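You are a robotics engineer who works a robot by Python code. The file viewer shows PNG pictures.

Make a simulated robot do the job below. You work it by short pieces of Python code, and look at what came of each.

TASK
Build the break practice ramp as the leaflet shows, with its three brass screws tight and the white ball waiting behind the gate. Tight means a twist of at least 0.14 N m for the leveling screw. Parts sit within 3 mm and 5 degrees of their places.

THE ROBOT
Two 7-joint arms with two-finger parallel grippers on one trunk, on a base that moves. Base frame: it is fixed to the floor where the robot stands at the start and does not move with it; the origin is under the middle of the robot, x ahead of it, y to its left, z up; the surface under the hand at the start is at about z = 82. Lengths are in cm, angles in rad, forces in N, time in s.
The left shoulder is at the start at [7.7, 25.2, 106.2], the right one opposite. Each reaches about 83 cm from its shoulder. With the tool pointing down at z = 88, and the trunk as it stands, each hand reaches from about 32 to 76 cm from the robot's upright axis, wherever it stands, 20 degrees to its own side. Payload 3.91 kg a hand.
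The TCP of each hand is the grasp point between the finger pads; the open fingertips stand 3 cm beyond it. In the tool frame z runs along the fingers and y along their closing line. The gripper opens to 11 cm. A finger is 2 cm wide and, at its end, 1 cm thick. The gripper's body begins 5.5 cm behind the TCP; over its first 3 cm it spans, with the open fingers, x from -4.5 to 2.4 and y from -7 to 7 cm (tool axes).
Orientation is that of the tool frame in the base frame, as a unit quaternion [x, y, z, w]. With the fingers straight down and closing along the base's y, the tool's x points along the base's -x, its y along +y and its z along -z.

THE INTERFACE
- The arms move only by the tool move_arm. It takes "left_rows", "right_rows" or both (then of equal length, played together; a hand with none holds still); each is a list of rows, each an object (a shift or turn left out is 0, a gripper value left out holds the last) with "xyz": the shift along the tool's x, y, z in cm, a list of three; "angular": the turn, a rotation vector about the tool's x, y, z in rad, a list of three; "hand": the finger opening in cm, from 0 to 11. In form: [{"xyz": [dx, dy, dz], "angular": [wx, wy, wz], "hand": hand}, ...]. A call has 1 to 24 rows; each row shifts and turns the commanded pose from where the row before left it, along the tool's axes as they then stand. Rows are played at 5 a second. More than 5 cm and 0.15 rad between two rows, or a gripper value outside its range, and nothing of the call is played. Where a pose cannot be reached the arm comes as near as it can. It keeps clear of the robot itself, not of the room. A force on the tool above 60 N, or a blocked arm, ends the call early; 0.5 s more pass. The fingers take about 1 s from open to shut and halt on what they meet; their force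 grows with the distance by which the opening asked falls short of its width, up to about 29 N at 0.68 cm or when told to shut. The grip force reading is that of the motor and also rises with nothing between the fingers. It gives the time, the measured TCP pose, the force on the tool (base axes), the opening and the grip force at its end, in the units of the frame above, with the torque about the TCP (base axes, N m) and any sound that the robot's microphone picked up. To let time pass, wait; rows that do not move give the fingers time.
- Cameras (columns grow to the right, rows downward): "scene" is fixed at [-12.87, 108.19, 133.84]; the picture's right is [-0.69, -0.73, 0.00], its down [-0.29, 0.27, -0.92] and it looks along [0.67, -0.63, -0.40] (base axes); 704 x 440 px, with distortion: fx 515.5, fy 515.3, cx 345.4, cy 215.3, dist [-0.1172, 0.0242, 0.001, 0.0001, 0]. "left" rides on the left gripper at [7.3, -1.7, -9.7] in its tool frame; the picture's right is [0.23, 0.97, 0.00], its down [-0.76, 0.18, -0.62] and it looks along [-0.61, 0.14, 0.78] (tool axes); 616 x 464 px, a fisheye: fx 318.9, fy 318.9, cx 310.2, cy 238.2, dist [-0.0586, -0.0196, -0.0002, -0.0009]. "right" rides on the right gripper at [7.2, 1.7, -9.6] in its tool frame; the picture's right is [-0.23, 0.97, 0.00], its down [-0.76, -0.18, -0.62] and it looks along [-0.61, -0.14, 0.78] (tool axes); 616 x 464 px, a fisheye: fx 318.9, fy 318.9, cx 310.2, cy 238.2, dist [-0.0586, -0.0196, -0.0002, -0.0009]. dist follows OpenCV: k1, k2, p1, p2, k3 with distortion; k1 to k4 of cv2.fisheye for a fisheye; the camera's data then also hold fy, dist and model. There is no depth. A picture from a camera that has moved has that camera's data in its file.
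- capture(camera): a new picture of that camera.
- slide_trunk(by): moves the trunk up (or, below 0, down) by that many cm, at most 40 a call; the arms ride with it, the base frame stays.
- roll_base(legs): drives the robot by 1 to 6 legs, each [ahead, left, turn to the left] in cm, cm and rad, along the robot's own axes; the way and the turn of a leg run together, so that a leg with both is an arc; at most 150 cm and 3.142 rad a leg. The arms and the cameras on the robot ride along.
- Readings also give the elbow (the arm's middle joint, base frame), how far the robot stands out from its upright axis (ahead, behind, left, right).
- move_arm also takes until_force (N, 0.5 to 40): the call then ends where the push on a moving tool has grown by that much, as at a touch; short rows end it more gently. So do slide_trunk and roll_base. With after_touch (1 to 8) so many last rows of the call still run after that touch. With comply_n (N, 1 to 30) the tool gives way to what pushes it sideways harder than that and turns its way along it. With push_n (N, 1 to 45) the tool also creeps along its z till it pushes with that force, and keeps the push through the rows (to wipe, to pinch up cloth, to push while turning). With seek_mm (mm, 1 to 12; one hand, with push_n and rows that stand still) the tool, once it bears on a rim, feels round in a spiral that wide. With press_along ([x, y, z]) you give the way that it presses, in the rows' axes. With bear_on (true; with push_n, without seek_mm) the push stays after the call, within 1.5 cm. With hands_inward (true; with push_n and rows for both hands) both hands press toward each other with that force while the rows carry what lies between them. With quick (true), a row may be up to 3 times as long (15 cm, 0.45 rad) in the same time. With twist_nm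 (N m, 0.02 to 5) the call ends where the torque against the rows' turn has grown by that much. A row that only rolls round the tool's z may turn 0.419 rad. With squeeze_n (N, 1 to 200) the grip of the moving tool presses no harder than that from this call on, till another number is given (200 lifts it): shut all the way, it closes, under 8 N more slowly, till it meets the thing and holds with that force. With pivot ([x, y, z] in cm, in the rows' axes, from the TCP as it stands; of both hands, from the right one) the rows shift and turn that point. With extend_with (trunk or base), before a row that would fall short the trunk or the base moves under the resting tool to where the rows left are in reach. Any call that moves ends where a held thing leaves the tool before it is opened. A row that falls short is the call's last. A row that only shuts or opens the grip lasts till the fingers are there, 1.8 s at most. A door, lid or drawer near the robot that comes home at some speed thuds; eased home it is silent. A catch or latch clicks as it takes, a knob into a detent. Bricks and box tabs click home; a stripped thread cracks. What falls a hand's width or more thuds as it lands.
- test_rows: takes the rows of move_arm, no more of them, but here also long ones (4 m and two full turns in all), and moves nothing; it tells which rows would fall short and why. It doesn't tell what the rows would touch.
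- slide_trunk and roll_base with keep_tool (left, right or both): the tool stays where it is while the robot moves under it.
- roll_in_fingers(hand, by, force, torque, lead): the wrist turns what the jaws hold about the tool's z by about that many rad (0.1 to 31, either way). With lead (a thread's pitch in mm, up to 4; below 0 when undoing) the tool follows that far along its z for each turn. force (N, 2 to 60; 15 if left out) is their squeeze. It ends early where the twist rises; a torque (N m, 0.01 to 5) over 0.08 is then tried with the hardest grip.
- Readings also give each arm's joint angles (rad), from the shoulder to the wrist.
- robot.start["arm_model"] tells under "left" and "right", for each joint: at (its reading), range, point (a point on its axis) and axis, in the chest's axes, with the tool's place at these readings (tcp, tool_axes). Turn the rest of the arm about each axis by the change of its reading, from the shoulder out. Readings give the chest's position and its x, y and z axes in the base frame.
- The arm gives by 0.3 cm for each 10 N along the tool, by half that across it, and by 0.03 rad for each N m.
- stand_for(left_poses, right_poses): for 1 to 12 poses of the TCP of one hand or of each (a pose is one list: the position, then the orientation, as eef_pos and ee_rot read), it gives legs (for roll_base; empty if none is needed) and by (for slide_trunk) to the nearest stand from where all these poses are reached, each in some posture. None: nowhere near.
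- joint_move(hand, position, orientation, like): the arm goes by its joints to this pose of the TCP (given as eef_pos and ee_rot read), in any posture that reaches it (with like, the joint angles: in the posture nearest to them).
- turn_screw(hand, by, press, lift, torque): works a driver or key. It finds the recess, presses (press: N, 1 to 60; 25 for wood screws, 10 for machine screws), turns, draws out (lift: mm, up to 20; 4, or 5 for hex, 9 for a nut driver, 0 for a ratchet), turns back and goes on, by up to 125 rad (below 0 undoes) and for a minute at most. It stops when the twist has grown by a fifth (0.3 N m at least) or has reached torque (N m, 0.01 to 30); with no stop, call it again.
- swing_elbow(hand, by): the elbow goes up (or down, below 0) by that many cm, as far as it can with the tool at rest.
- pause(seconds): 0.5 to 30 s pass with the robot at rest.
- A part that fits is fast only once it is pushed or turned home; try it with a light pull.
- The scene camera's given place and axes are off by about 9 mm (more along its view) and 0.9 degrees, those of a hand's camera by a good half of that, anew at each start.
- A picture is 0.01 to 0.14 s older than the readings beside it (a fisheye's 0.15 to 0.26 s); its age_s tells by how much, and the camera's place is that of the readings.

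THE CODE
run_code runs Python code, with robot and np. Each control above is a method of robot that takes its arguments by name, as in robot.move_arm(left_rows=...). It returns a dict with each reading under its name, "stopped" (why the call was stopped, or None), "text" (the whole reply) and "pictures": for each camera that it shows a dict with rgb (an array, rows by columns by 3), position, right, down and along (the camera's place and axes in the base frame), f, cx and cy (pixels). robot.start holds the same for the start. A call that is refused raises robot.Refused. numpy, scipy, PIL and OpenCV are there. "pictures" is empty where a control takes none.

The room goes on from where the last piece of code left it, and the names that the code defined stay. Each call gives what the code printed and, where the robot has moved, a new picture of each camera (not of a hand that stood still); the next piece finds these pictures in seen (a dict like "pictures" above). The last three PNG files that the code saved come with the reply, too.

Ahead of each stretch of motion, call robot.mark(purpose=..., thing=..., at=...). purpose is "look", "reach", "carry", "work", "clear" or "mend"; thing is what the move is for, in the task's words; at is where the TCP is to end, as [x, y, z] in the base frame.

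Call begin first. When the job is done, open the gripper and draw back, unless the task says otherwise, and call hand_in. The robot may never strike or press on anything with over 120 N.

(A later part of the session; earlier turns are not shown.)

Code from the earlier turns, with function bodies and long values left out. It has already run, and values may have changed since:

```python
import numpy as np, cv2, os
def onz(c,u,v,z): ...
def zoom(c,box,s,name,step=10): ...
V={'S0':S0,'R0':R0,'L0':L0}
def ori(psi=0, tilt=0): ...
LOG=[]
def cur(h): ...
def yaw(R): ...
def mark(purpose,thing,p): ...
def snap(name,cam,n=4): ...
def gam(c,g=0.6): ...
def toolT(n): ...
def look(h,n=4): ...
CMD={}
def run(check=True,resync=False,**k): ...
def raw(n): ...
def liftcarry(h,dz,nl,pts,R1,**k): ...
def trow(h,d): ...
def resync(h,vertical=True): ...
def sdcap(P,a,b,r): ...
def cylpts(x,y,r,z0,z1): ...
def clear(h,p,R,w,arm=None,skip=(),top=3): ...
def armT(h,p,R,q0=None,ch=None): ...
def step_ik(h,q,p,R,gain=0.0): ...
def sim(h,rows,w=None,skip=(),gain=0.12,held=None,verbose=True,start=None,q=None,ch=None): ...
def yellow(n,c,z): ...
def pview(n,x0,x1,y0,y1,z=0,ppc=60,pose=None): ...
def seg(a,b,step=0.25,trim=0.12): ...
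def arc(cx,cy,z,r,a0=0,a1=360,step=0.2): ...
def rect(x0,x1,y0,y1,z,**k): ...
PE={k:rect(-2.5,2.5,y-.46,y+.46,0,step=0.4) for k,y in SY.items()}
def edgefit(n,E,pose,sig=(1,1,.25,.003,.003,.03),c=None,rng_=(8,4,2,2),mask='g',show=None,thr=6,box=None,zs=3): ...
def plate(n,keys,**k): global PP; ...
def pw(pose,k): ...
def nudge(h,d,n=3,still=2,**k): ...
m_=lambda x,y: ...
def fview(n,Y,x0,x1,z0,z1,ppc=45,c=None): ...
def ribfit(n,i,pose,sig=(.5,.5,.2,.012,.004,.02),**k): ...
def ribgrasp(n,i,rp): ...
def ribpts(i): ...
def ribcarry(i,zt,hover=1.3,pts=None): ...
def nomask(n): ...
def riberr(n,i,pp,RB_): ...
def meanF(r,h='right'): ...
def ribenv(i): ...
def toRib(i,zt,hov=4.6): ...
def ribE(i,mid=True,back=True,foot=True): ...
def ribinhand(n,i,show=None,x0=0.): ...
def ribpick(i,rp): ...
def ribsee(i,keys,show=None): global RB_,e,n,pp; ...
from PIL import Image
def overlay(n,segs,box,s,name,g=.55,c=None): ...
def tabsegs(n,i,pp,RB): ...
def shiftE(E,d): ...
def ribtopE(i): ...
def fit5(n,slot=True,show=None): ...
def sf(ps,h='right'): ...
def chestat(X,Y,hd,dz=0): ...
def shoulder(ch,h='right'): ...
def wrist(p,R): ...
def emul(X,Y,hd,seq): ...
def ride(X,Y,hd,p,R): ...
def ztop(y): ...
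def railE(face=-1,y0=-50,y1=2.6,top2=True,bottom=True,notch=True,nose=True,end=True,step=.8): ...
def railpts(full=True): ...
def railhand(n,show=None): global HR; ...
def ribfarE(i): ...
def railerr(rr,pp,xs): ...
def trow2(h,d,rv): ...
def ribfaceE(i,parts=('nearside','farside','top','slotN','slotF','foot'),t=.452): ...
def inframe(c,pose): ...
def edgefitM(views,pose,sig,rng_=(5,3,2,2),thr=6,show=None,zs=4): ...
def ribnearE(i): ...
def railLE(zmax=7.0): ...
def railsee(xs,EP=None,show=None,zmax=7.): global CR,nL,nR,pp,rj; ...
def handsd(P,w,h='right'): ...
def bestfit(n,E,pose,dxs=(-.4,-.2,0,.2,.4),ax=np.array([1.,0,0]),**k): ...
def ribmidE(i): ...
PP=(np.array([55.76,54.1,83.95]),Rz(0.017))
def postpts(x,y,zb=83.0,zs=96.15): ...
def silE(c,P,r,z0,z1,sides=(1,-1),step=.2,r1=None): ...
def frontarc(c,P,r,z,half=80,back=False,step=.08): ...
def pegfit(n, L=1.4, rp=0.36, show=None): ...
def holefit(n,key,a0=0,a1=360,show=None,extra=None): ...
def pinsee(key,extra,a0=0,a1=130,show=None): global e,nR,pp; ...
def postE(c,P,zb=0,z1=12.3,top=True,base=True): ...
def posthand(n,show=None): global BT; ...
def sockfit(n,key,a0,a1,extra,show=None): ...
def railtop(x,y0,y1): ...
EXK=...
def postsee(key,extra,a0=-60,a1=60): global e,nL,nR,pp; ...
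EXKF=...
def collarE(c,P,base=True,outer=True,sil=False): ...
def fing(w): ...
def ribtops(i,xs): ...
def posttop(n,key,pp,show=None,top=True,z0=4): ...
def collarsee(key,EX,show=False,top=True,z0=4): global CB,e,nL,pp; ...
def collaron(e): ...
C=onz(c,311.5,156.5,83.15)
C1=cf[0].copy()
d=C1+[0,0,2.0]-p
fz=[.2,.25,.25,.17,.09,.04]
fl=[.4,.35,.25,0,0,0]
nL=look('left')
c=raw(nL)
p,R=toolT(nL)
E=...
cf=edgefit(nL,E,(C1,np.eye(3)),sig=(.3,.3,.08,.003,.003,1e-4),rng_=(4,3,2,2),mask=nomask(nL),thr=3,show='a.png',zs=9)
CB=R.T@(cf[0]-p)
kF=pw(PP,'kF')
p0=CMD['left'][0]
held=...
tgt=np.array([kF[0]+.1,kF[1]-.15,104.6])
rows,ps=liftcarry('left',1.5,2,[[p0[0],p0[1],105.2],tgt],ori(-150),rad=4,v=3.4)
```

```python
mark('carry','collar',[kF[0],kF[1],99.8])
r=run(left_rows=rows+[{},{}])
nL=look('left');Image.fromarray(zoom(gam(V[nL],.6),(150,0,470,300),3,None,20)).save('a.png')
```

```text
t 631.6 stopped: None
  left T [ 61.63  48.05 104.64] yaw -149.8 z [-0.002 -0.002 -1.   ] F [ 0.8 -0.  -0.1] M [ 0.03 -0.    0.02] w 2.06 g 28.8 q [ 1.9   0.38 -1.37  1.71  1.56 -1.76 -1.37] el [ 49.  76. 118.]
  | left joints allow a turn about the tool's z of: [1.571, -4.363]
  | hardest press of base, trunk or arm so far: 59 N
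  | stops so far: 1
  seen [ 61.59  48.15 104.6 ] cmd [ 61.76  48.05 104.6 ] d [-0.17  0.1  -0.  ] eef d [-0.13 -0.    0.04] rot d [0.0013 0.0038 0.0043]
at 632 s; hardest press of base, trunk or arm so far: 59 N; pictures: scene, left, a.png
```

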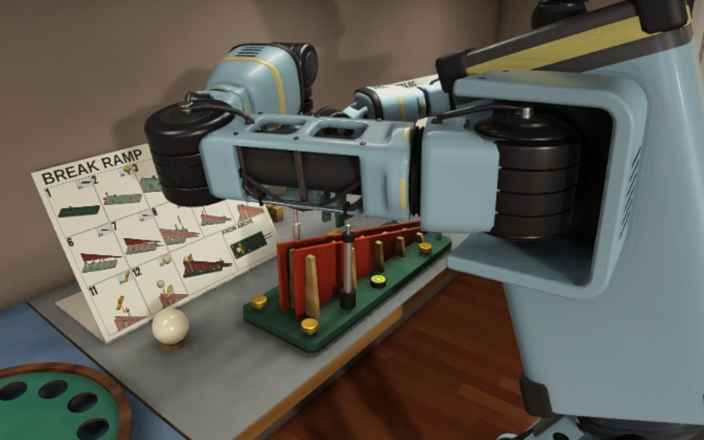

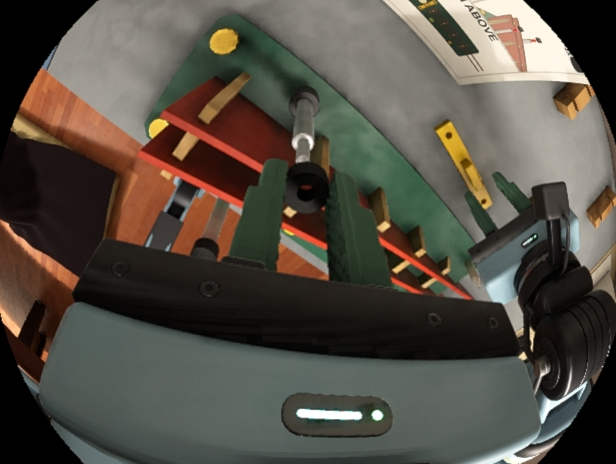

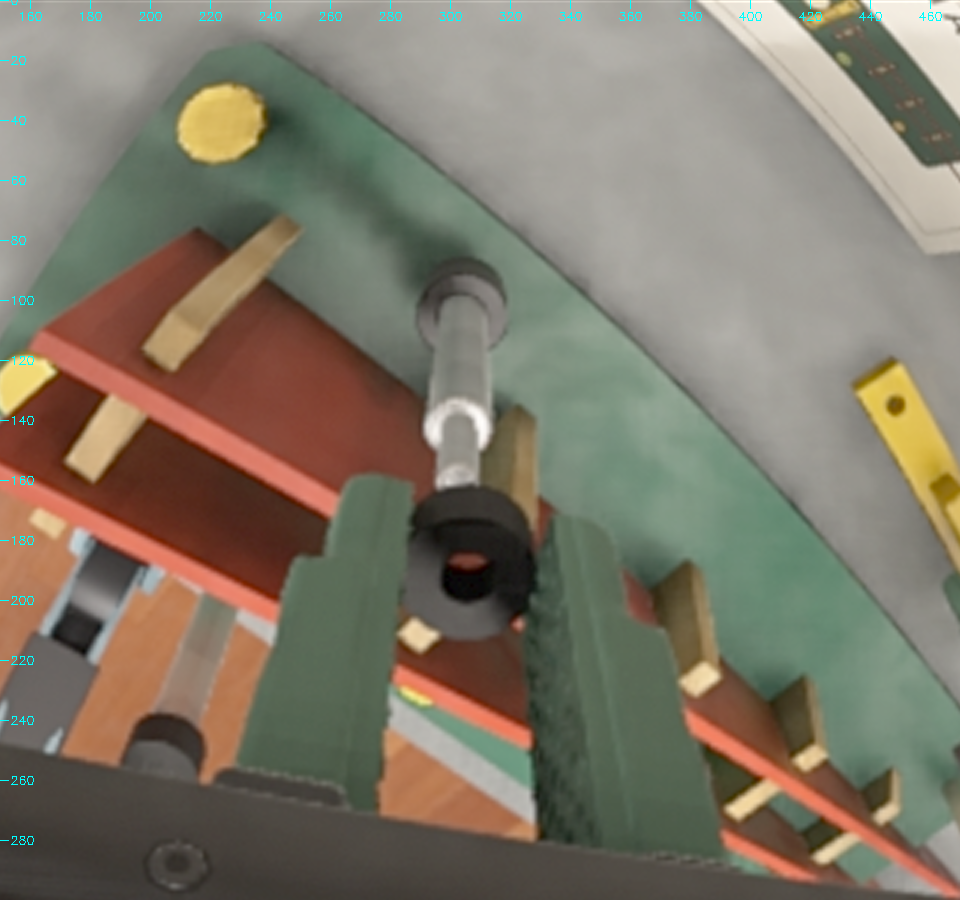

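```python
c=inframe(raw(nL),PP)
print({k:(np.round(v[:,:3].min(0),1),np.round(v[:,:3].max(0),1)) for k,v in PE.items() if k in('far','left','kF')})
print([ (np.round(v[:,:3].min(0),1),np.round(v[:,:3].max(0),1)) for v in EXKF])
print([ (np.round(v[:,:3].min(0),1),np.round(v[:,:3].max(0),1)) for v in EXK])
far=PE['far'];far=far[(far[:,1]>-25)]
segs=[(far,(0,255,255)),(railtop(1.8,2.4,-3.3),(0,255,255)),(railtop(-1.8,2.2,-3.5),(0,255,255)),(railtop(1.8,-12,-25),(0,255,255)),(ribtops(1,[(2.25,3.0)]),(255,0,255)),(PE['kF'],(255,0,255)),(PE['left'],(0,0,255))]
overlay(nL,segs,(120,0,480,300),3,'a.png',c=c);
```

```text
{'kF': (array([ 5.1, -6.7,  3. ]), array([ 6.5, -5.3,  3. ])), 'far': (array([  8.5, -39.9,   0. ]), array([8.5, 4.9, 0. ])), 'left': (array([-6.9,  6.5,  0. ]), array([6.9, 6.5, 0. ]))}
[(array([  8.5, -27.9,   0. ]), array([8.5, 4.9, 0. ])), (array([ 1.5, -3.4, 11.5]), array([ 2.1,  2.2, 13. ])), (array([  1.5, -21.9,   6.7]), array([ 2.1, -9.1, 10. ])), (array([  2.4, -11. ,   0. ]), array([  4.2, -10. ,   8.5])), (array([ 3.4, -0.5,  0.1]), array([ 4.2, -0.5, 11.2])), (array([ 4.2, -0.3,  0. ]), array([4.2, 0.3, 0. ]))]
[(array([-8.5, -3.9,  0. ]), array([-8.5,  0.9,  0. ])), (array([ -8.5, -27.9,   0. ]), array([-8.5, -8.1,  0. ])), (array([ -2.1, -21.9,   6.7]), array([-1.5,  2.2, 13. ])), (array([  1.5, -21.9,   6.7]), array([ 2.1,  2.2, 13. ])), (array([ -3.3, -11. ,   8.5]), array([  1.1, -10. ,   8.5]))]
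at 632 s; hardest press of base, trunk or arm so far: 59 N; pictures: a.png
```

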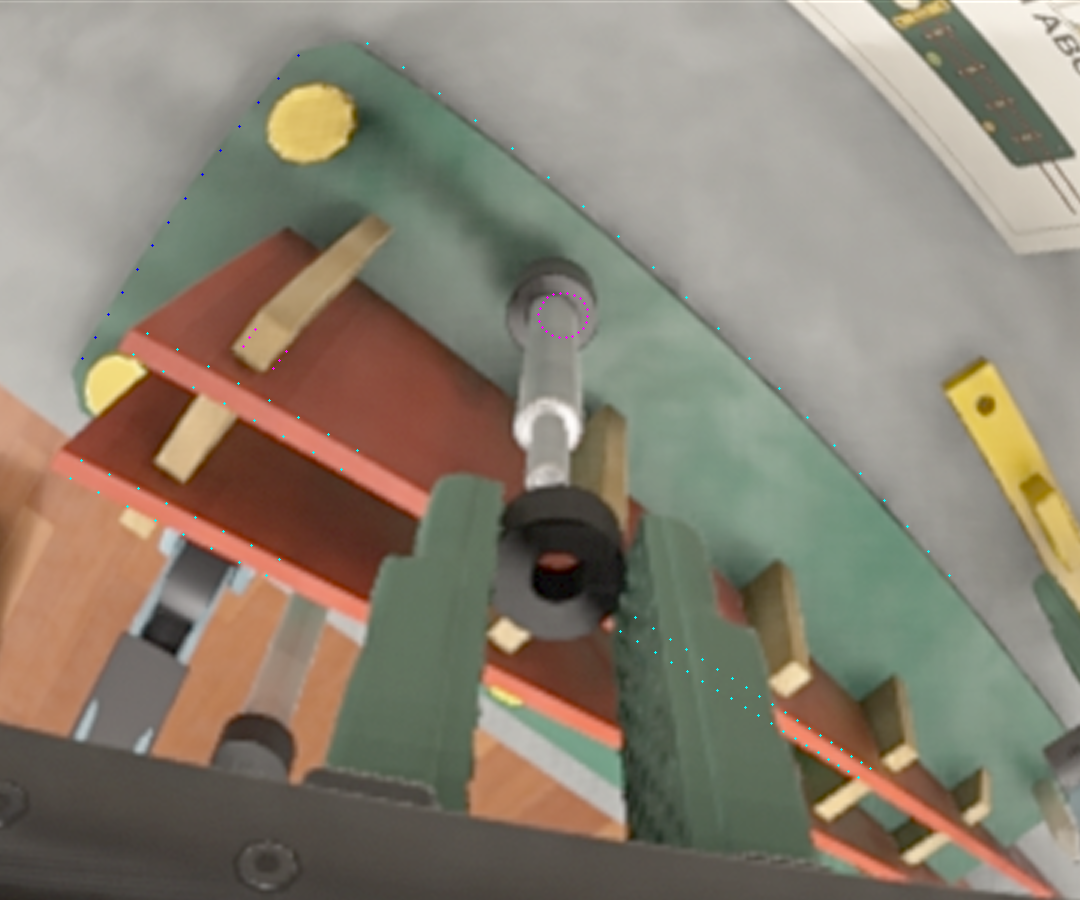

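```python
lf=PE['left'];lf=lf[lf[:,0]>-2]
EXLF=np.vstack([far,lf,railtop(1.8,2.3,-3.6),railtop(-1.8,2.2,-3.0),railtop(1.8,-21,-31),ribtops(1,[(2.3,3.0)]),
   seg([3.42,-.452,11.0],[4.18,-.452,0.3],.5),seg([1.5,2.6,12.8],[1.5,2.6,12.9],.5)[:0],seg([2.1,2.6,12.6],[2.1,2.6,1],.7),
   shiftE(frontarc(c,np.array([5.8,-6,0]),1.3,0,half=70,step=.15),[5.8,-6,0])[:0]])
e=collarsee('kF',EXLF,show=True,top=True,z0=4)
```

```text
fit L199 n 79 med 0.25 in 0.95 o [ 61.57  48.16 102.6 ] rot [0.0009 0.0044 0.    ] sd [0.012 0.011 0.019] [0.003  0.003  0.0001]
fit L199 n 128 med 0.35 in 0.86 o [55.65 54.17 83.87] rot [-0.0011 -0.0016  0.0177] sd [0.027 0.024 0.069] [0.0022 0.0025 0.0014]
fit L199 n 119 med 0.37 in 0.73 o [ 5.71 -5.91  0.  ] rot [-0.0011  0.005  -0.    ] sd [0.044 0.039 0.001] [0.0027 0.003  0.0001]
CB [-0.01 -0.01  2.  ] post top [61.52 48.4  99.49] post top - collar bottom [-0.05  0.25 -1.92]
at 632 s; hardest press of base, trunk or arm so far: 59 N; pictures: a.png, b.png
```

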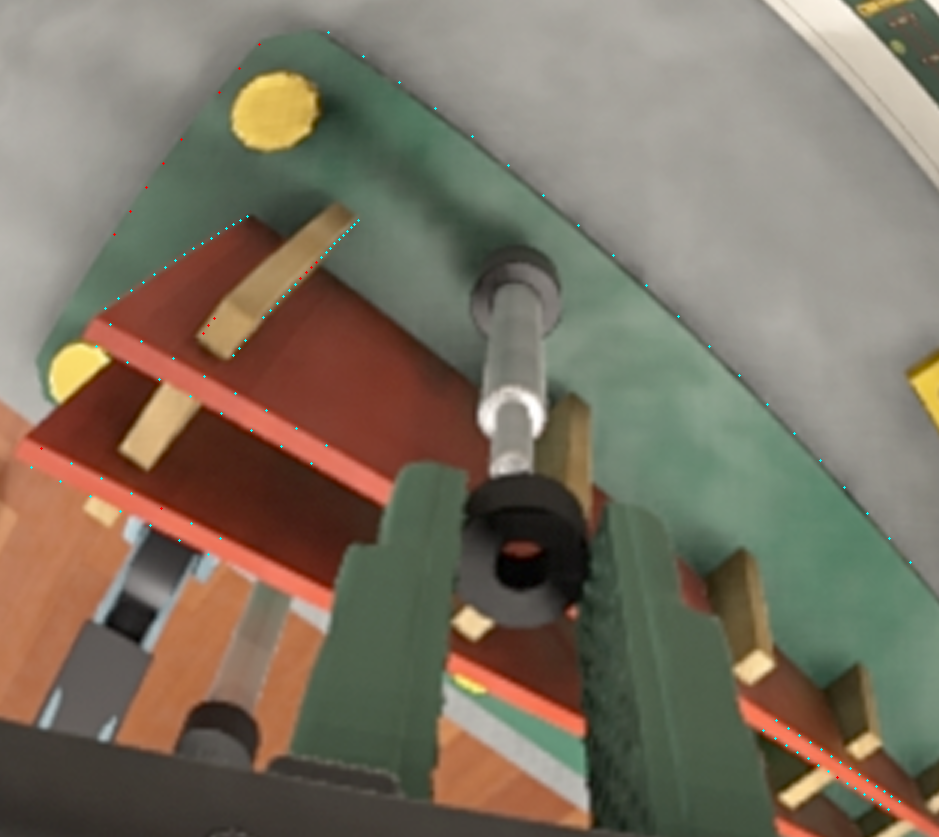

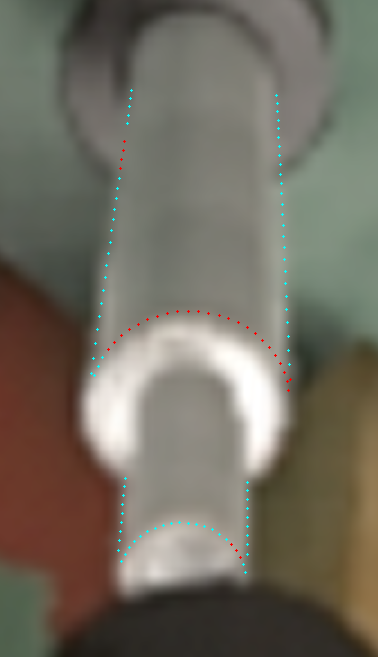

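```python
r=nudge('left',[e[0]*.8,e[1]*.9,e[2]+0.27],n=4,still=2,until_force=6)
EXLF=np.vstack([far,railtop(1.8,2.3,-3.6),railtop(-1.8,2.2,-3.0),railtop(1.8,-21,-31),ribtops(1,[(2.3,3.0)]),seg([3.42,-.452,11.0],[4.18,-.452,0.3],.5),seg([2.1,2.6,12.6],[2.1,2.6,1],.7)])
e=collarsee('kF',EXLF,show=True,top=False,z0=4)
```

```text
t 633.0 stopped: None
  left T [ 61.74  48.33 103.11] yaw -149.9 z [-0.002 -0.002 -1.   ] F [-0.2  0.6  0.1] M [ 0.02  0.04 -0.01] w 2.06 g 28.4 q [ 1.87  0.39 -1.38  1.72  1.53 -1.74 -1.38] el [ 49.  76. 117.]
  | left joints allow a turn about the tool's z of: [1.571, -4.363]
  | hardest press of base, trunk or arm so far: 59 N
  | stops so far: 1
  seen [ 61.65  48.5  103.03] cmd [ 61.72  48.27 102.95] d [-0.07  0.22  0.08] eef d [0.02 0.06 0.16] rot d [-0.0001  0.0028  0.0022]
fit L200 n 83 med 0.24 in 0.98 o [ 61.63  48.49 101.03] rot [-0.0003  0.0033  0.    ] sd [0.011 0.011 0.019] [0.003  0.003  0.0001]
fit L200 n 120 med 0.27 in 0.90 o [55.64 54.23 83.92] rot [-0.0032 -0.0033  0.0175] sd [0.026 0.025 0.06 ] [0.0022 0.0024 0.0015]
fit L200 n 79 med 0.26 in 0.85 o [ 5.75 -5.94  0.  ] rot [ 0.0007 -0.004  -0.    ] sd [0.044 0.041 0.001] [0.0035 0.0038 0.0001]
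CB [-0.01 -0.01  2.  ] post top [61.38 48.42 99.56] post top - collar bottom [-0.25 -0.07 -0.27]
at 633 s; hardest press of base, trunk or arm so far: 59 N; pictures: scene, left, a.png, b.png
```

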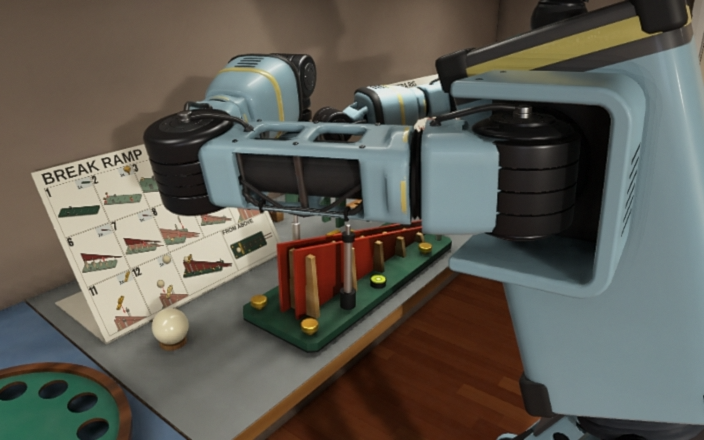

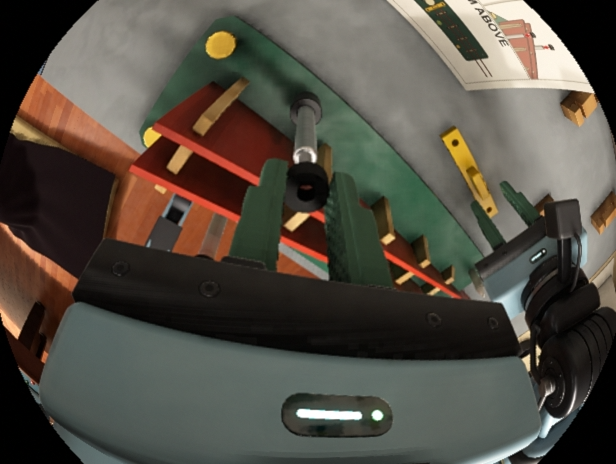

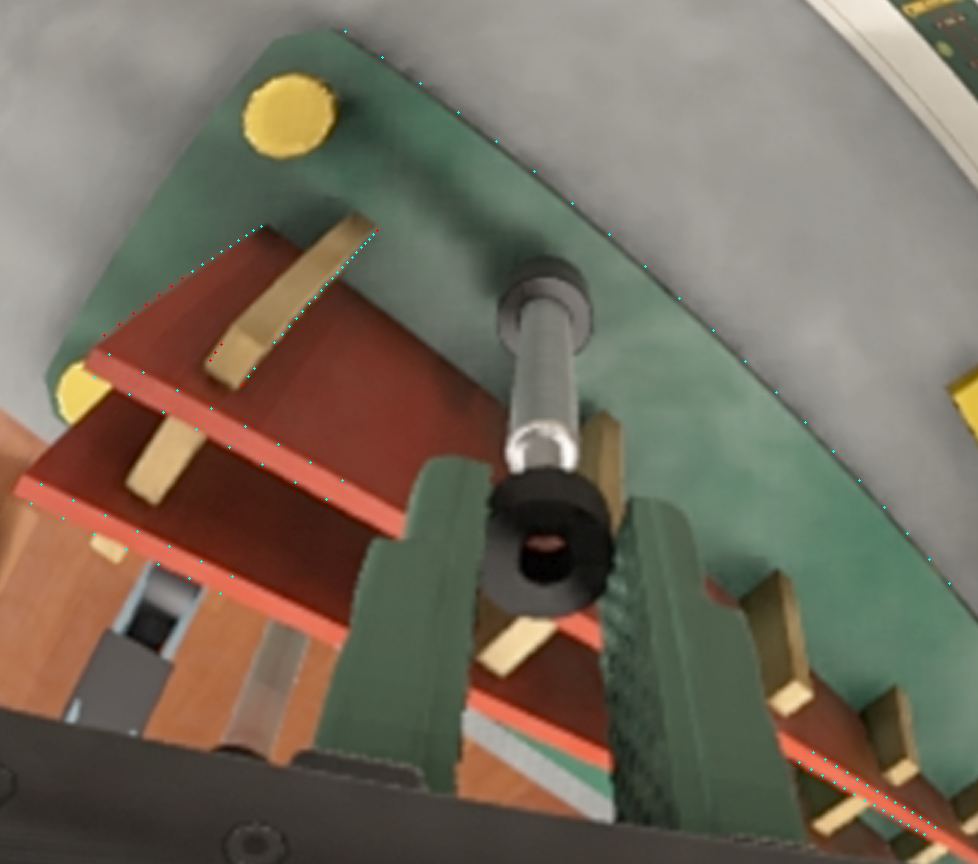

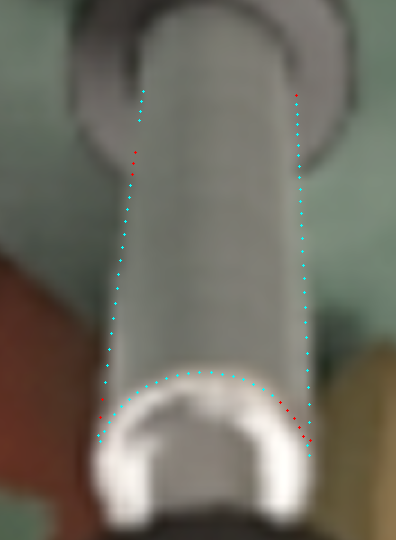

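```python
for n in ['L199','L200']:
    pp_=edgefit(n,EXLF,PP,sig=(.5,.5,.2,.003,.003,.004),rng_=(6,4,3,2,2),mask=nomask(n))
    for top in ([True,False] if n=='L199' else [False]):
        print(n,top,posttop(n,'kF',pp_,None,top,4).round(2))
r=nudge('left',[-0.17,-0.05,-0.08],n=2,still=2,until_force=6)
e=collarsee('kF',EXLF,show=True,top=False,z0=4)
```

```text
fit L199 n 120 med 0.26 in 0.93 o [55.64 54.16 83.83] rot [-0.0022 -0.0023  0.018 ] sd [0.027 0.025 0.066] [0.0022 0.0024 0.0014]
fit L199 n 119 med 0.36 in 0.72 o [ 5.71 -5.91  0.  ] rot [-0.0002  0.0056 -0.    ] sd [0.043 0.039 0.001] [0.0027 0.0031 0.0001]
L199 True [61.51 48.4  99.46]
fit L199 n 81 med 0.37 in 0.91 o [ 5.74 -5.94  0.  ] rot [ 0.0001 -0.0058 -0.    ] sd [0.046 0.042 0.001] [0.0036 0.0039 0.0001]
L199 False [61.37 48.36 99.46]
fit L200 n 120 med 0.27 in 0.90 o [55.64 54.23 83.92] rot [-0.0032 -0.0033  0.0175] sd [0.026 0.025 0.06 ] [0.0022 0.0024 0.0015]
fit L200 n 79 med 0.26 in 0.85 o [ 5.75 -5.94  0.  ] rot [ 0.0007 -0.004  -0.    ] sd [0.044 0.041 0.001] [0.0035 0.0038 0.0001]
L200 False [61.38 48.42 99.56]
t 634.0 stopped: None
  left T [ 61.7   48.36 103.11] yaw -149.9 z [-0.002 -0.002 -1.   ] F [0.6 0.3 0.2] M [ 0.01 -0.03 -0.02] w 2.06 g 29.3 q [ 1.87  0.39 -1.38  1.72  1.53 -1.74 -1.37] el [ 49.  76. 117.]
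  | left joints allow a turn about the tool's z of: [1.571, -4.363]
  | hardest press of base, trunk or arm so far: 59 N
  | stops so far: 1
  seen [ 61.67  48.42 103.08] cmd [ 61.55  48.22 102.87] d [0.12 0.2  0.2 ] eef d [0.14 0.14 0.24] rot d [0.0007 0.0027 0.0028]
fit L201 n 79 med 0.14 in 0.99 o [ 61.65  48.42 101.07] rot [0.0006 0.0031 0.    ] sd [0.011 0.011 0.019] [0.003  0.003  0.0001]
fit L201 n 121 med 0.15 in 0.93 o [55.52 54.25 83.7 ] rot [0.0003 0.0012 0.0173] sd [0.025 0.021 0.054] [0.002  0.0023 0.0014]
fit L201 n 80 med 0.38 in 0.72 o [ 5.82 -6.04  0.  ] rot [ 0.0014 -0.0074 -0.    ] sd [0.045 0.041 0.001] [0.0035 0.0038 0.0001]
CB [-0.01 -0.01  2.  ] post top [61.34 48.29 99.29] post top - collar bottom [-0.3  -0.13 -0.58]
at 634 s; hardest press of base, trunk or arm so far: 59 N; pictures: scene, a.png, b.png
```

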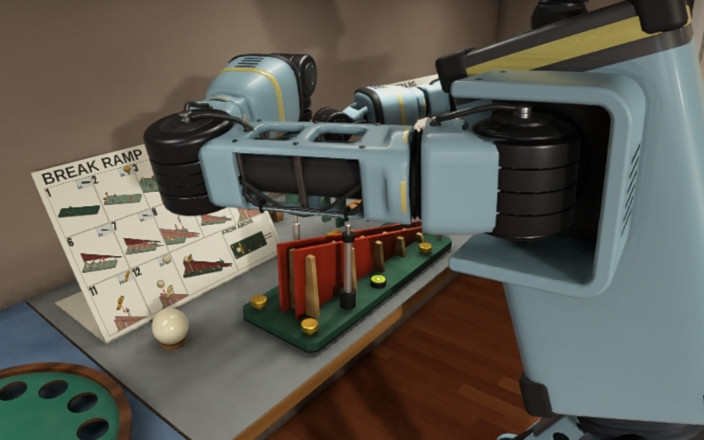

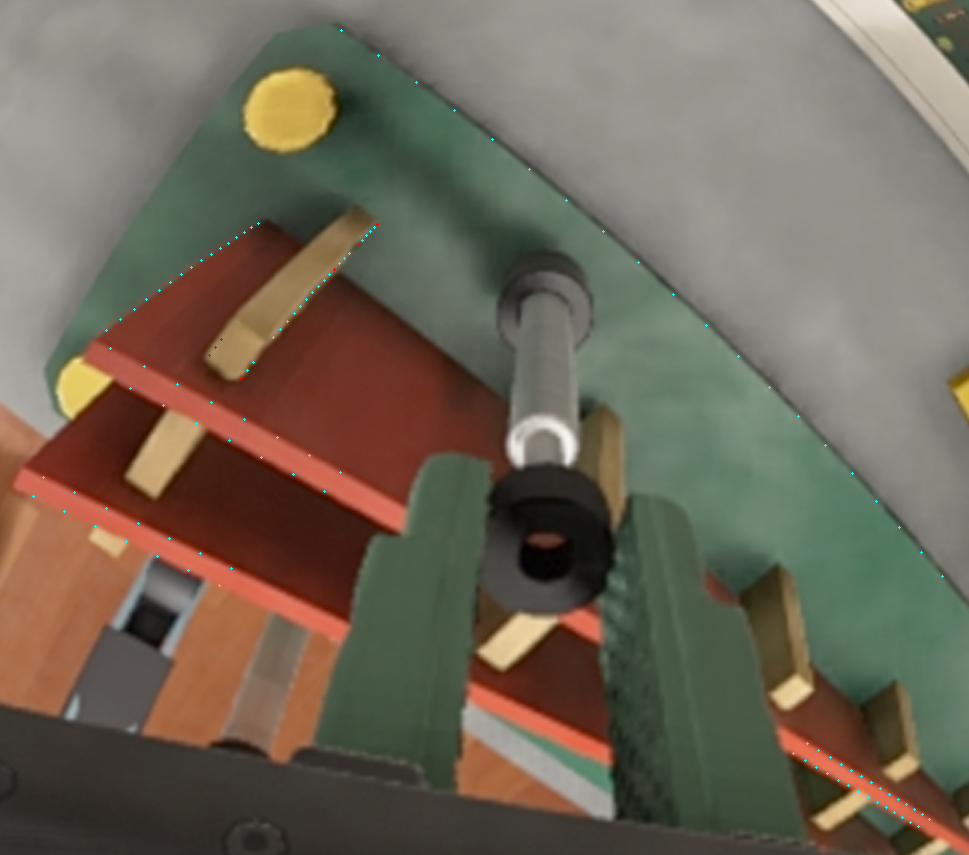

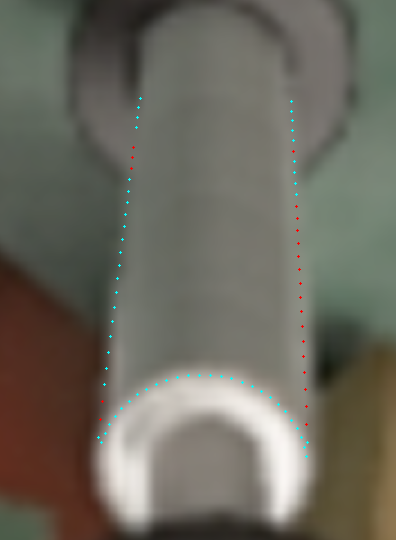

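```python
nL=look('left');p,R=toolT(nL);print(p,cur('left')[0])
for n in ['L201',nL]:
  for sz in (.2,.04):
    pp_=edgefit(n,EXLF,(np.array([55.62,54.22,83.9]),PP[1]),sig=(.5,.5,sz,.003,.003,.004),rng_=(4,3,2,2),mask=nomask(n))
    tp=posttop(n,'kF',pp_,'b.png',False,4);p,R=toolT(n);print(n,sz,tp.round(2),(tp-p-R@(CB+[0,0,1.2])).round(2))
c=raw(nL);P=np.array([61.43,48.35,0])
segs=[(arc(P[0],P[1],96.5,.7,0,360,.1),(0,255,255)),(arc(P[0],P[1],96.5,.4,0,360,.1),(255,0,255)),(arc(P[0],P[1],99.5,.4,0,360,.1),(255,255,0))]
overlay(nL,segs,(275,125,340,215),10,'a.png');
```

```text
[ 61.67244121  48.4167481  103.07574866] [ 61.69603052  48.36196044 103.11      ]
fit L201 n 121 med 0.14 in 0.93 o [55.51 54.25 83.7 ] rot [0.0002 0.0011 0.0173] sd [0.025 0.021 0.054] [0.002  0.0023 0.0014]
fit L201 n 80 med 0.37 in 0.72 o [ 5.82 -6.04  0.  ] rot [ 0.0015 -0.0074 -0.    ] sd [0.045 0.041 0.001] [0.0035 0.0038 0.0001]
L201 0.2 [61.34 48.29 99.29] [-0.31 -0.13 -0.58]
fit L201 n 121 med 0.25 in 0.91 o [55.57 54.25 83.84] rot [0.0015 0.0038 0.0165] sd [0.029 0.022 0.034] [0.0021 0.0022 0.0015]
fit L201 n 80 med 0.36 in 0.72 o [ 5.81 -6.02  0.  ] rot [-0.0014 -0.0095 -0.    ] sd [0.045 0.041 0.001] [0.0035 0.0038 0.0001]
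L201 0.04 [61.38 48.32 99.41] [-0.26 -0.1  -0.46]
fit L202 n 120 med 0.23 in 0.93 o [55.52 54.25 83.7 ] rot [0.0003 0.001  0.0172] sd [0.026 0.021 0.054] [0.0021 0.0023 0.0014]
fit L202 n 80 med 0.37 in 0.72 o [ 5.82 -6.03  0.  ] rot [ 0.0017 -0.0072 -0.    ] sd [0.045 0.041 0.001] [0.0035 0.0038 0.0001]
L202 0.2 [61.34 48.29 99.29] [-0.3  -0.13 -0.58]
fit L202 n 120 med 0.25 in 0.92 o [55.57 54.25 83.84] rot [0.0015 0.0037 0.0164] sd [0.028 0.022 0.034] [0.0021 0.0022 0.0015]
fit L202 n 80 med 0.37 in 0.74 o [ 5.8  -6.01  0.  ] rot [-0.0012 -0.0094 -0.    ] sd [0.045 0.041 0.001] [0.0035 0.0038 0.0001]
L202 0.04 [61.38 48.32 99.41] [-0.27 -0.1  -0.46]
at 634 s; hardest press of base, trunk or arm so far: 59 N; pictures: b.png, a.png
```

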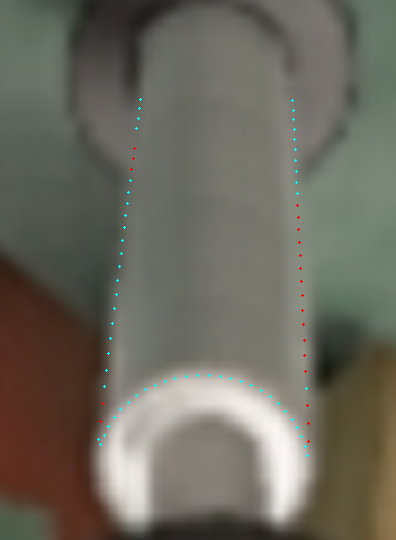

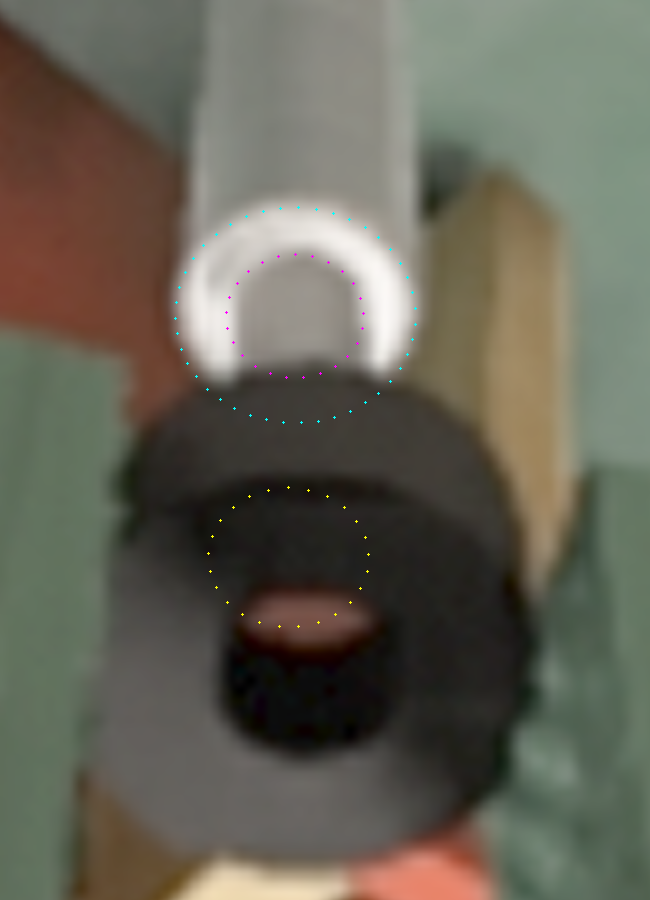

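```python
r=nudge('left',[-0.15,-0.05,-0.14],n=2,still=3,until_force=5)
def seeF(show=True):
    global nL,pp_,tp,e
    nL=look('left');p,R=toolT(nL)
    pp_=edgefit(nL,EXLF,(np.array([55.6,54.24,83.92]),PP[1]),sig=(.5,.5,.02,.002,.002,.004),rng_=(4,3,2,2),mask=nomask(nL))
    tp=posttop(nL,'kF',pp_,'b.png' if show else None,False,4);e=tp-p-R@(CB+[0,0,1.2]);print(nL,tp.round(2),e.round(2))
seeF()
overlay(nL,[],(275,125,340,215),10,'a.png');
```

```text
t 635.2 stopped: None
  left T [ 61.44  48.3  102.95] yaw -149.9 z [-0.002 -0.002 -1.   ] F [-0.8 -0.4  0.5] M [-0.   -0.03  0.01] w 2.06 g 29.0 q [ 1.87  0.4  -1.38  1.73  1.53 -1.74 -1.36] el [ 49.  76. 117.]
  | left joints allow a turn about the tool's z of: [1.571, -4.363]
  | hardest press of base, trunk or arm so far: 59 N
  | stops so far: 1
  seen [ 61.37  48.47 102.82] cmd [ 61.4   48.17 102.73] d [-0.03  0.3   0.08] eef d [0.04 0.13 0.22] rot d [0.0028 0.0015 0.0019]
fit L203 n 120 med 0.25 in 0.82 o [55.74 54.34 83.92] rot [-0.0005 -0.0011  0.0177] sd [0.02  0.021 0.019] [0.0017 0.0015 0.0012]
fit L203 n 81 med 0.37 in 0.78 o [ 5.74 -5.95  0.  ] rot [-0.0022 -0.0067 -0.    ] sd [0.044 0.043 0.001] [0.0037 0.0039 0.0001]
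L203 [61.47 48.54 99.53] [ 0.12  0.06 -0.09]
at 635 s; hardest press of base, trunk or arm so far: 59 N; pictures: scene, b.png, a.png
```

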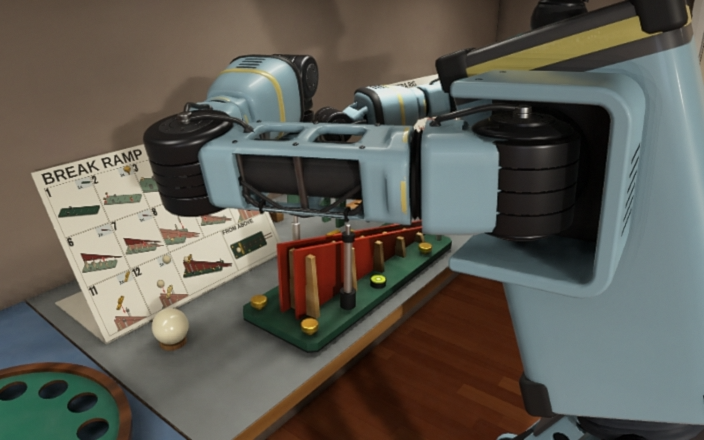

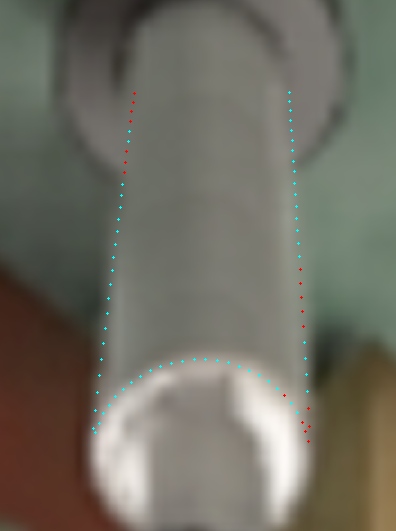

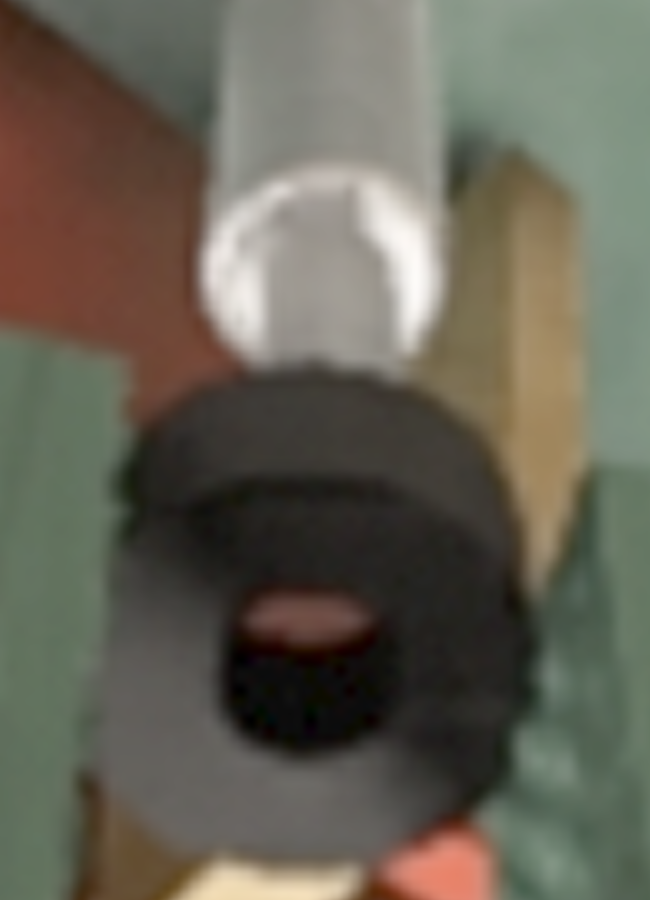

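```python
mark('work','collar',[61.45,48.4,99.8])
collaron(np.array([0.17,0.08,0]))
```

```text
t 636.8 stopped: stopped in row 6 (left hand): the force on the tool changed by as much as was asked; the commanded pose now lies on the row's line, as far along as the tool got
  left T [ 61.58  48.31 102.74] yaw -149.9 z [-0.002 -0.002 -1.   ] F [0.3 0.5 0.2] M [-0.   -0.03  0.  ] w 2.06 g 29.3 q [ 1.86  0.4  -1.39  1.73  1.52 -1.74 -1.37] el [ 49.  76. 117.]
  | left joints allow a turn about the tool's z of: [1.571, -4.363]
  | hardest press of base, trunk or arm so far: 59 N
  | stops so far: 1
  | stopped in row 6 (left hand): the force on the tool changed by as much as was asked; the commanded pose now lies on the row's line, as far along as the tool got
  seen [ 61.41  48.39 102.63] cmd [61.49 48.21 98.75] d [-0.08  0.18  3.87] eef d [0.09 0.1  3.99] rot d [0.0008 0.0031 0.0045]
travel 0.21000000000000796
at 637 s; hardest press of base, trunk or arm so far: 59 N; pictures: scene, b.png
```

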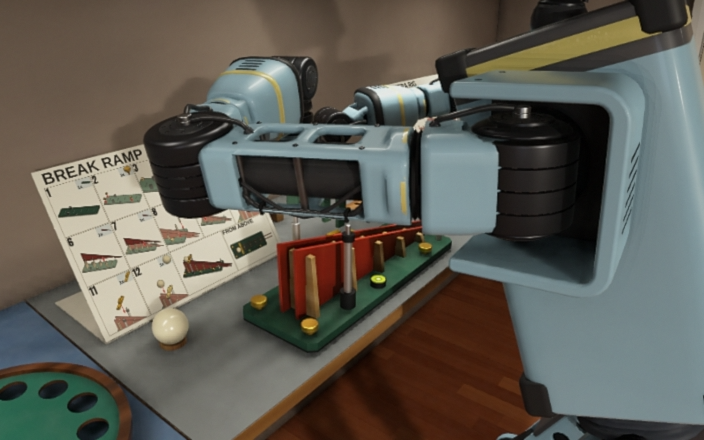

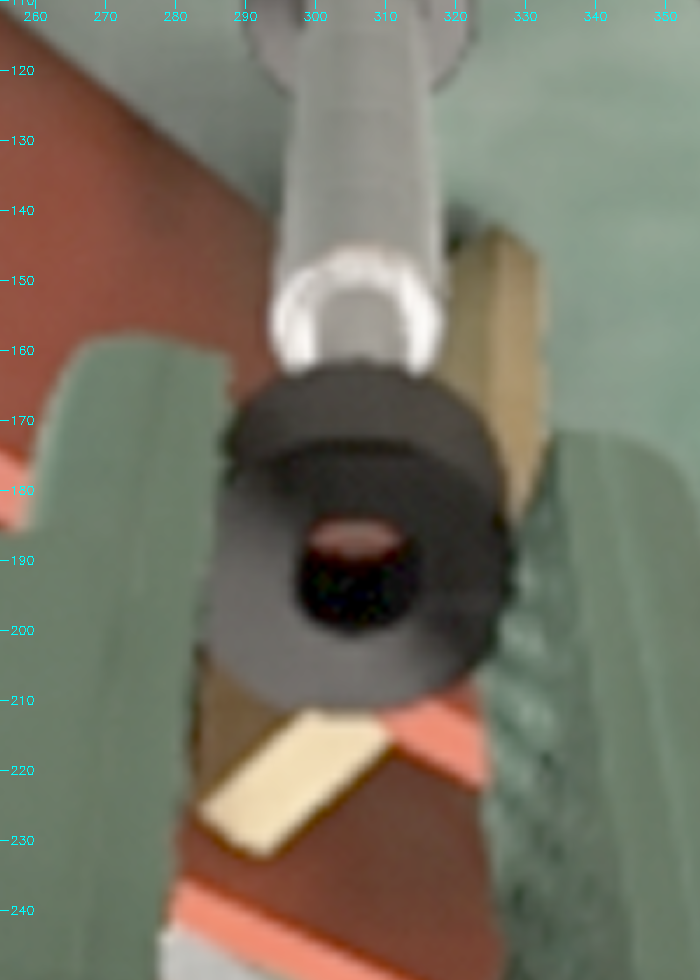

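```python
print(CMD['left'][0]);seeF()
p,R=toolT(nL);c=raw(nL)
E=np.vstack([arc(0,0,0,.432,0,360,.06),frontarc(c,p,1.08,0,half=55,back=True,step=.1),frontarc(c,p,1.08,-1.2,half=55,step=.1)])
cf=edgefit(nL,E,(p+R@CB,R@ori(yaw(R)).T),sig=(.2,.2,.02,.003,.003,1e-4),rng_=(3,2,2),mask=nomask(nL),thr=3);print(R.T@(cf[0]-p))
cb=p+R@(CB+[0,0,1.2]);print(cb)
segs=[(arc(cb[0],cb[1],cb[2]-3,.7,0,360,.1),(0,255,255)),(arc(cb[0],cb[1],cb[2]-3,.4,0,360,.1),(255,0,255)),(arc(cb[0],cb[1],cb[2],.4,0,360,.1),(255,255,0)),(arc(cb[0],cb[1],cb[2]+1.2,.432,0,360,.1),(0,255,0))]
overlay(nL,segs,(275,125,340,215),10,'a.png');
print(LOG[-1])
```

```text
[ 61.49410662  48.34803623 102.68374699]
fit L205 n 120 med 0.36 in 0.89 o [55.61 54.2  83.92] rot [-0.0011 -0.0018  0.0186] sd [0.021 0.021 0.019] [0.0017 0.0016 0.0013]
fit L205 n 80 med 0.38 in 0.80 o [ 5.75 -5.95  0.  ] rot [-0.0005 -0.0074 -0.    ] sd [0.044 0.042 0.001] [0.0036 0.0038 0.0001]
L205 [61.32 48.39 99.54] [-0.06 -0.01  0.11]
fit L205 n 84 med 0.24 in 0.95 o [ 61.39  48.39 100.62] rot [0.0005 0.0036 0.    ] sd [0.011 0.011 0.019] [0.003  0.003  0.0001]
[-0.01418081 -0.00917426  2.00396832]
[61.38660035 48.39127672 99.42585889]
time: 636.8
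left_eef_pos: [53.76, 56.88, 102.74]
left_ee_rot: [0.944, 0.331, -0.001, 0.001]
left_wrist_force: [0.2, 0.5, 0.2]
left_torque: [0.0, -0.03, 0.0]
left_gripper_width: 2.06
left_grasp_force: 29.3
left_joint angles: [1.864, 0.396, -1.386, 1.726, 1.525, -1.735, -1.368]
left_elbow: [37.53, 82.28, 116.77]
right_eef_pos: [65.08, 38.16, 90.17]
right_ee_rot: [0.688, 0.726, 0.0, 0.0]
right_wrist_force: [-0.6, -1.1, 0.8]
right_torque: [0.03, -0.02, 0.01]
right_gripper_width: 3.19
right_grasp_force: 0.1
right_joint angles: [1.803, 0.487, -1.656, 1.482, -1.681, 1.41, -0.394]
right_elbow: [52.19, 10.73, 114.22]
left joints allow a turn about the tool's z of: [1.571, -4.363]
trunk travel left (down, up): [-44.6, 6.8]
robot x, y, heading: [9.26, 40.11, 0.215]
stands out: [60.0, 28.0, 41.8, 45.1]
chest position: [12.2, 40.7, 119.52]
chest axes: [[0.9096, 0.2044, -0.3618], [-0.2192, 0.9757, 0.0], [0.353, 0.0793, 0.9322]]
hardest press of base, trunk or arm so far: 59 N
stops so far: 1
stopped in row 6 (left hand): the force on the tool changed by as much as was asked; the commanded pose now lies on the row's line, as far along as the tool got
at 637 s; hardest press of base, trunk or arm so far: 59 N; pictures: b.png, a.png
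```

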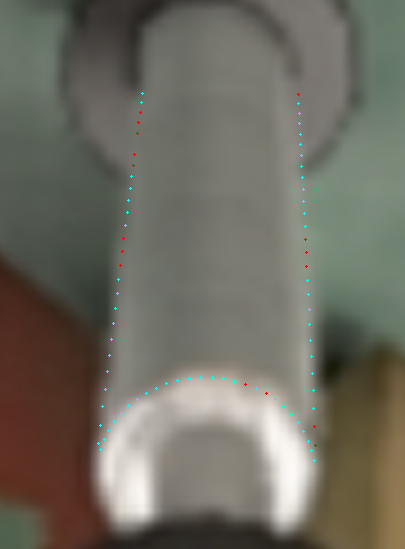

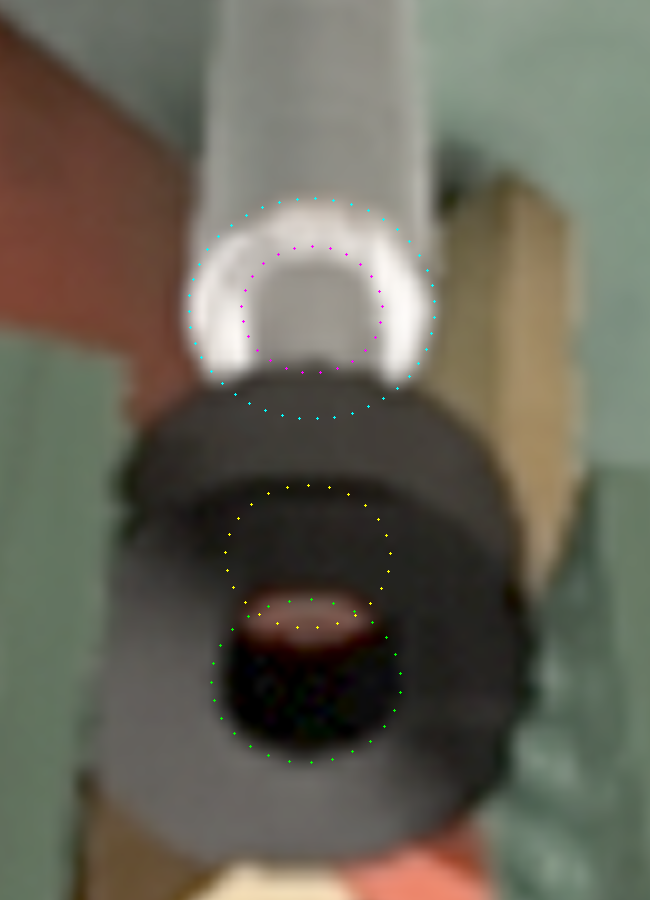

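```python
z0=cur('left')[0][2]
r=run(left_rows=[{}]*6,push_n=8,seek_mm=2,check=False)
print('travel',z0-cur('left')[0][2])
nL=look('left');Image.fromarray(zoom(gam(V[nL],.5),(255,110,355,250),7,None,10)).save('b.png')
```

```text
t 655.5 stopped: None
  left T [61.56 48.31 99.85] yaw -150.8 z [ 0.004 -0.001 -1.   ] F [ 0.4 -1.5  8.5] M [-0.03 -0.01 -0.02] w 2.06 g 29.1 q [ 1.79  0.4  -1.38  1.74  1.45 -1.72 -1.39] el [ 49.  76. 114.]
  | left joints allow a turn about the tool's z of: [1.571, -4.363]
  | the left tool went since the first touch: [-0.08, 0.14, 0.0]
  | hardest press of base, trunk or arm so far: 59 N
  | stops so far: 1
  seen [61.47 48.47 99.74] cmd [ 61.49  48.35 102.68] d [-0.02  0.12 -2.94] eef d [ 0.06 -0.04 -2.83] rot d [ 0.0007 -0.002  -0.0143]
travel 2.8900000000000006
at 655 s; hardest press of base, trunk or arm so far: 59 N; pictures: scene, left, b.png
```

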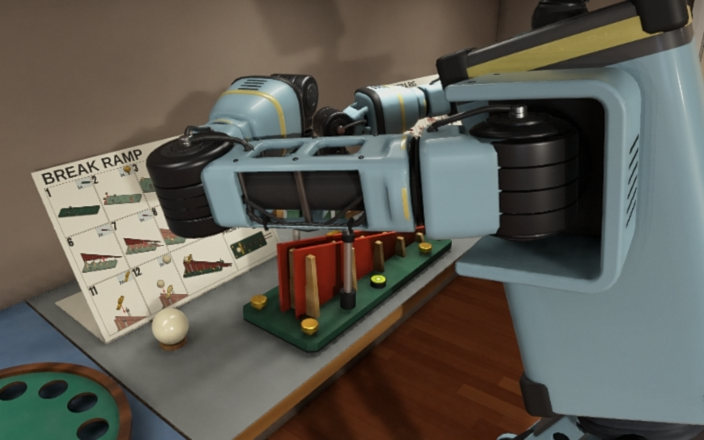

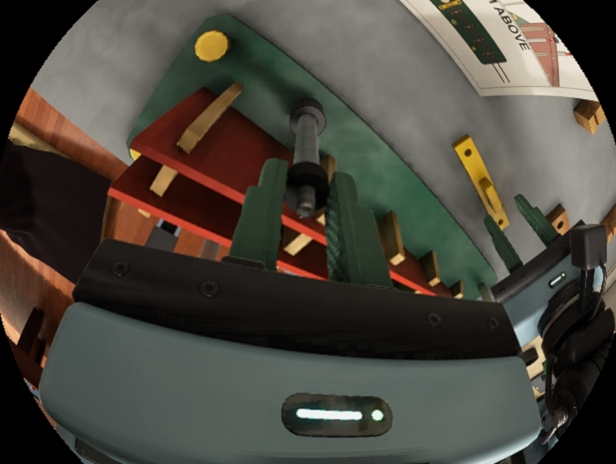

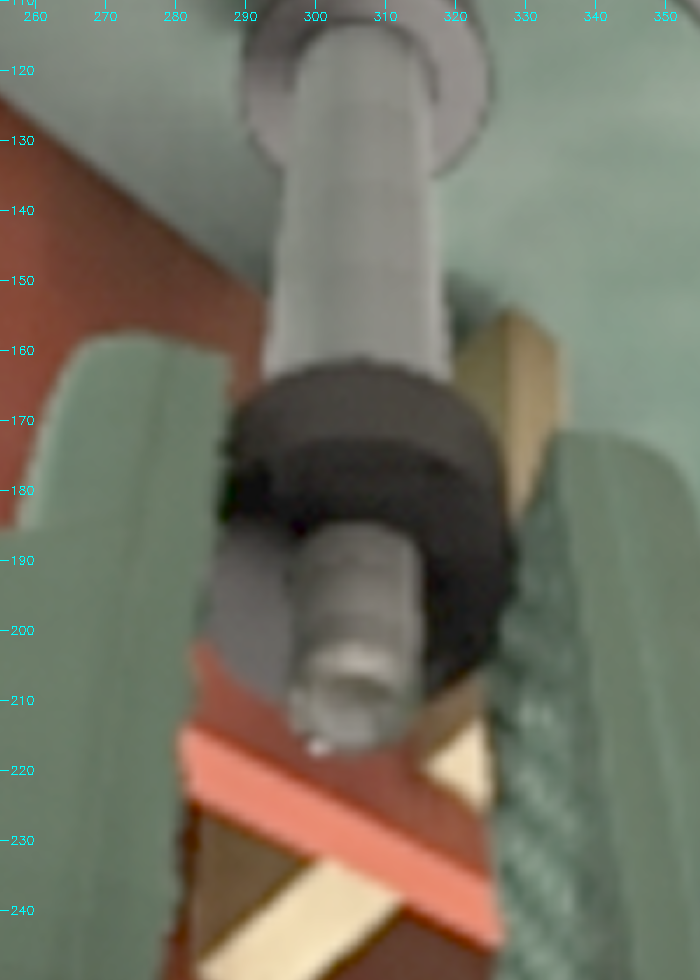

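```python
resync('left');print(CMD['left'][0],yaw(CMD['left'][1]))
Image.fromarray(zoom(V['L196'],(440,100,600,270),6,None,0)).save('a.png')
nR=look('right');Image.fromarray(zoom(gam(V[nR],.8),(230,30,390,270),4,None,10)).save('b.png')
snap('S_now','scene');Image.fromarray(zoom(V['S_now'],(80,220,280,360),5,None,10)).save('c.png')
print([k for k in V.keys()][:60])
```

```text
[61.51565204 48.38874224 99.79466899] -150.82706939982714
['S0', 'R0', 'L0', 'R1', 'L1', 'R2', 'L2', 'R2b', '_', 'R11', 'R12', 'R13', 'R14', 'L15', 'R16', 'L17', 'R18', 'R19', 'R20', 'L21', 'R22', 'L23', 'R24', 'L25', 'R26', 'L27', 'R28', 'R29', 'R30', 'R31', 'R32', 'R33', 'L34', 'R35', 'L36', 'R37', 'L38', 'L39', 'R40', 'L41', 'R42', 'R43', 'R44', 'R45', 'L46', 'R47', 'L48', 'S1', 'R49', 'L50', 'S2', 'R51', 'R52', 'L53', 'R54', 'L55', 'S3', 'R56', 'S4', 'L57']
at 655 s; hardest press of base, trunk or arm so far: 59 N; pictures: a.png, b.png, c.png
```

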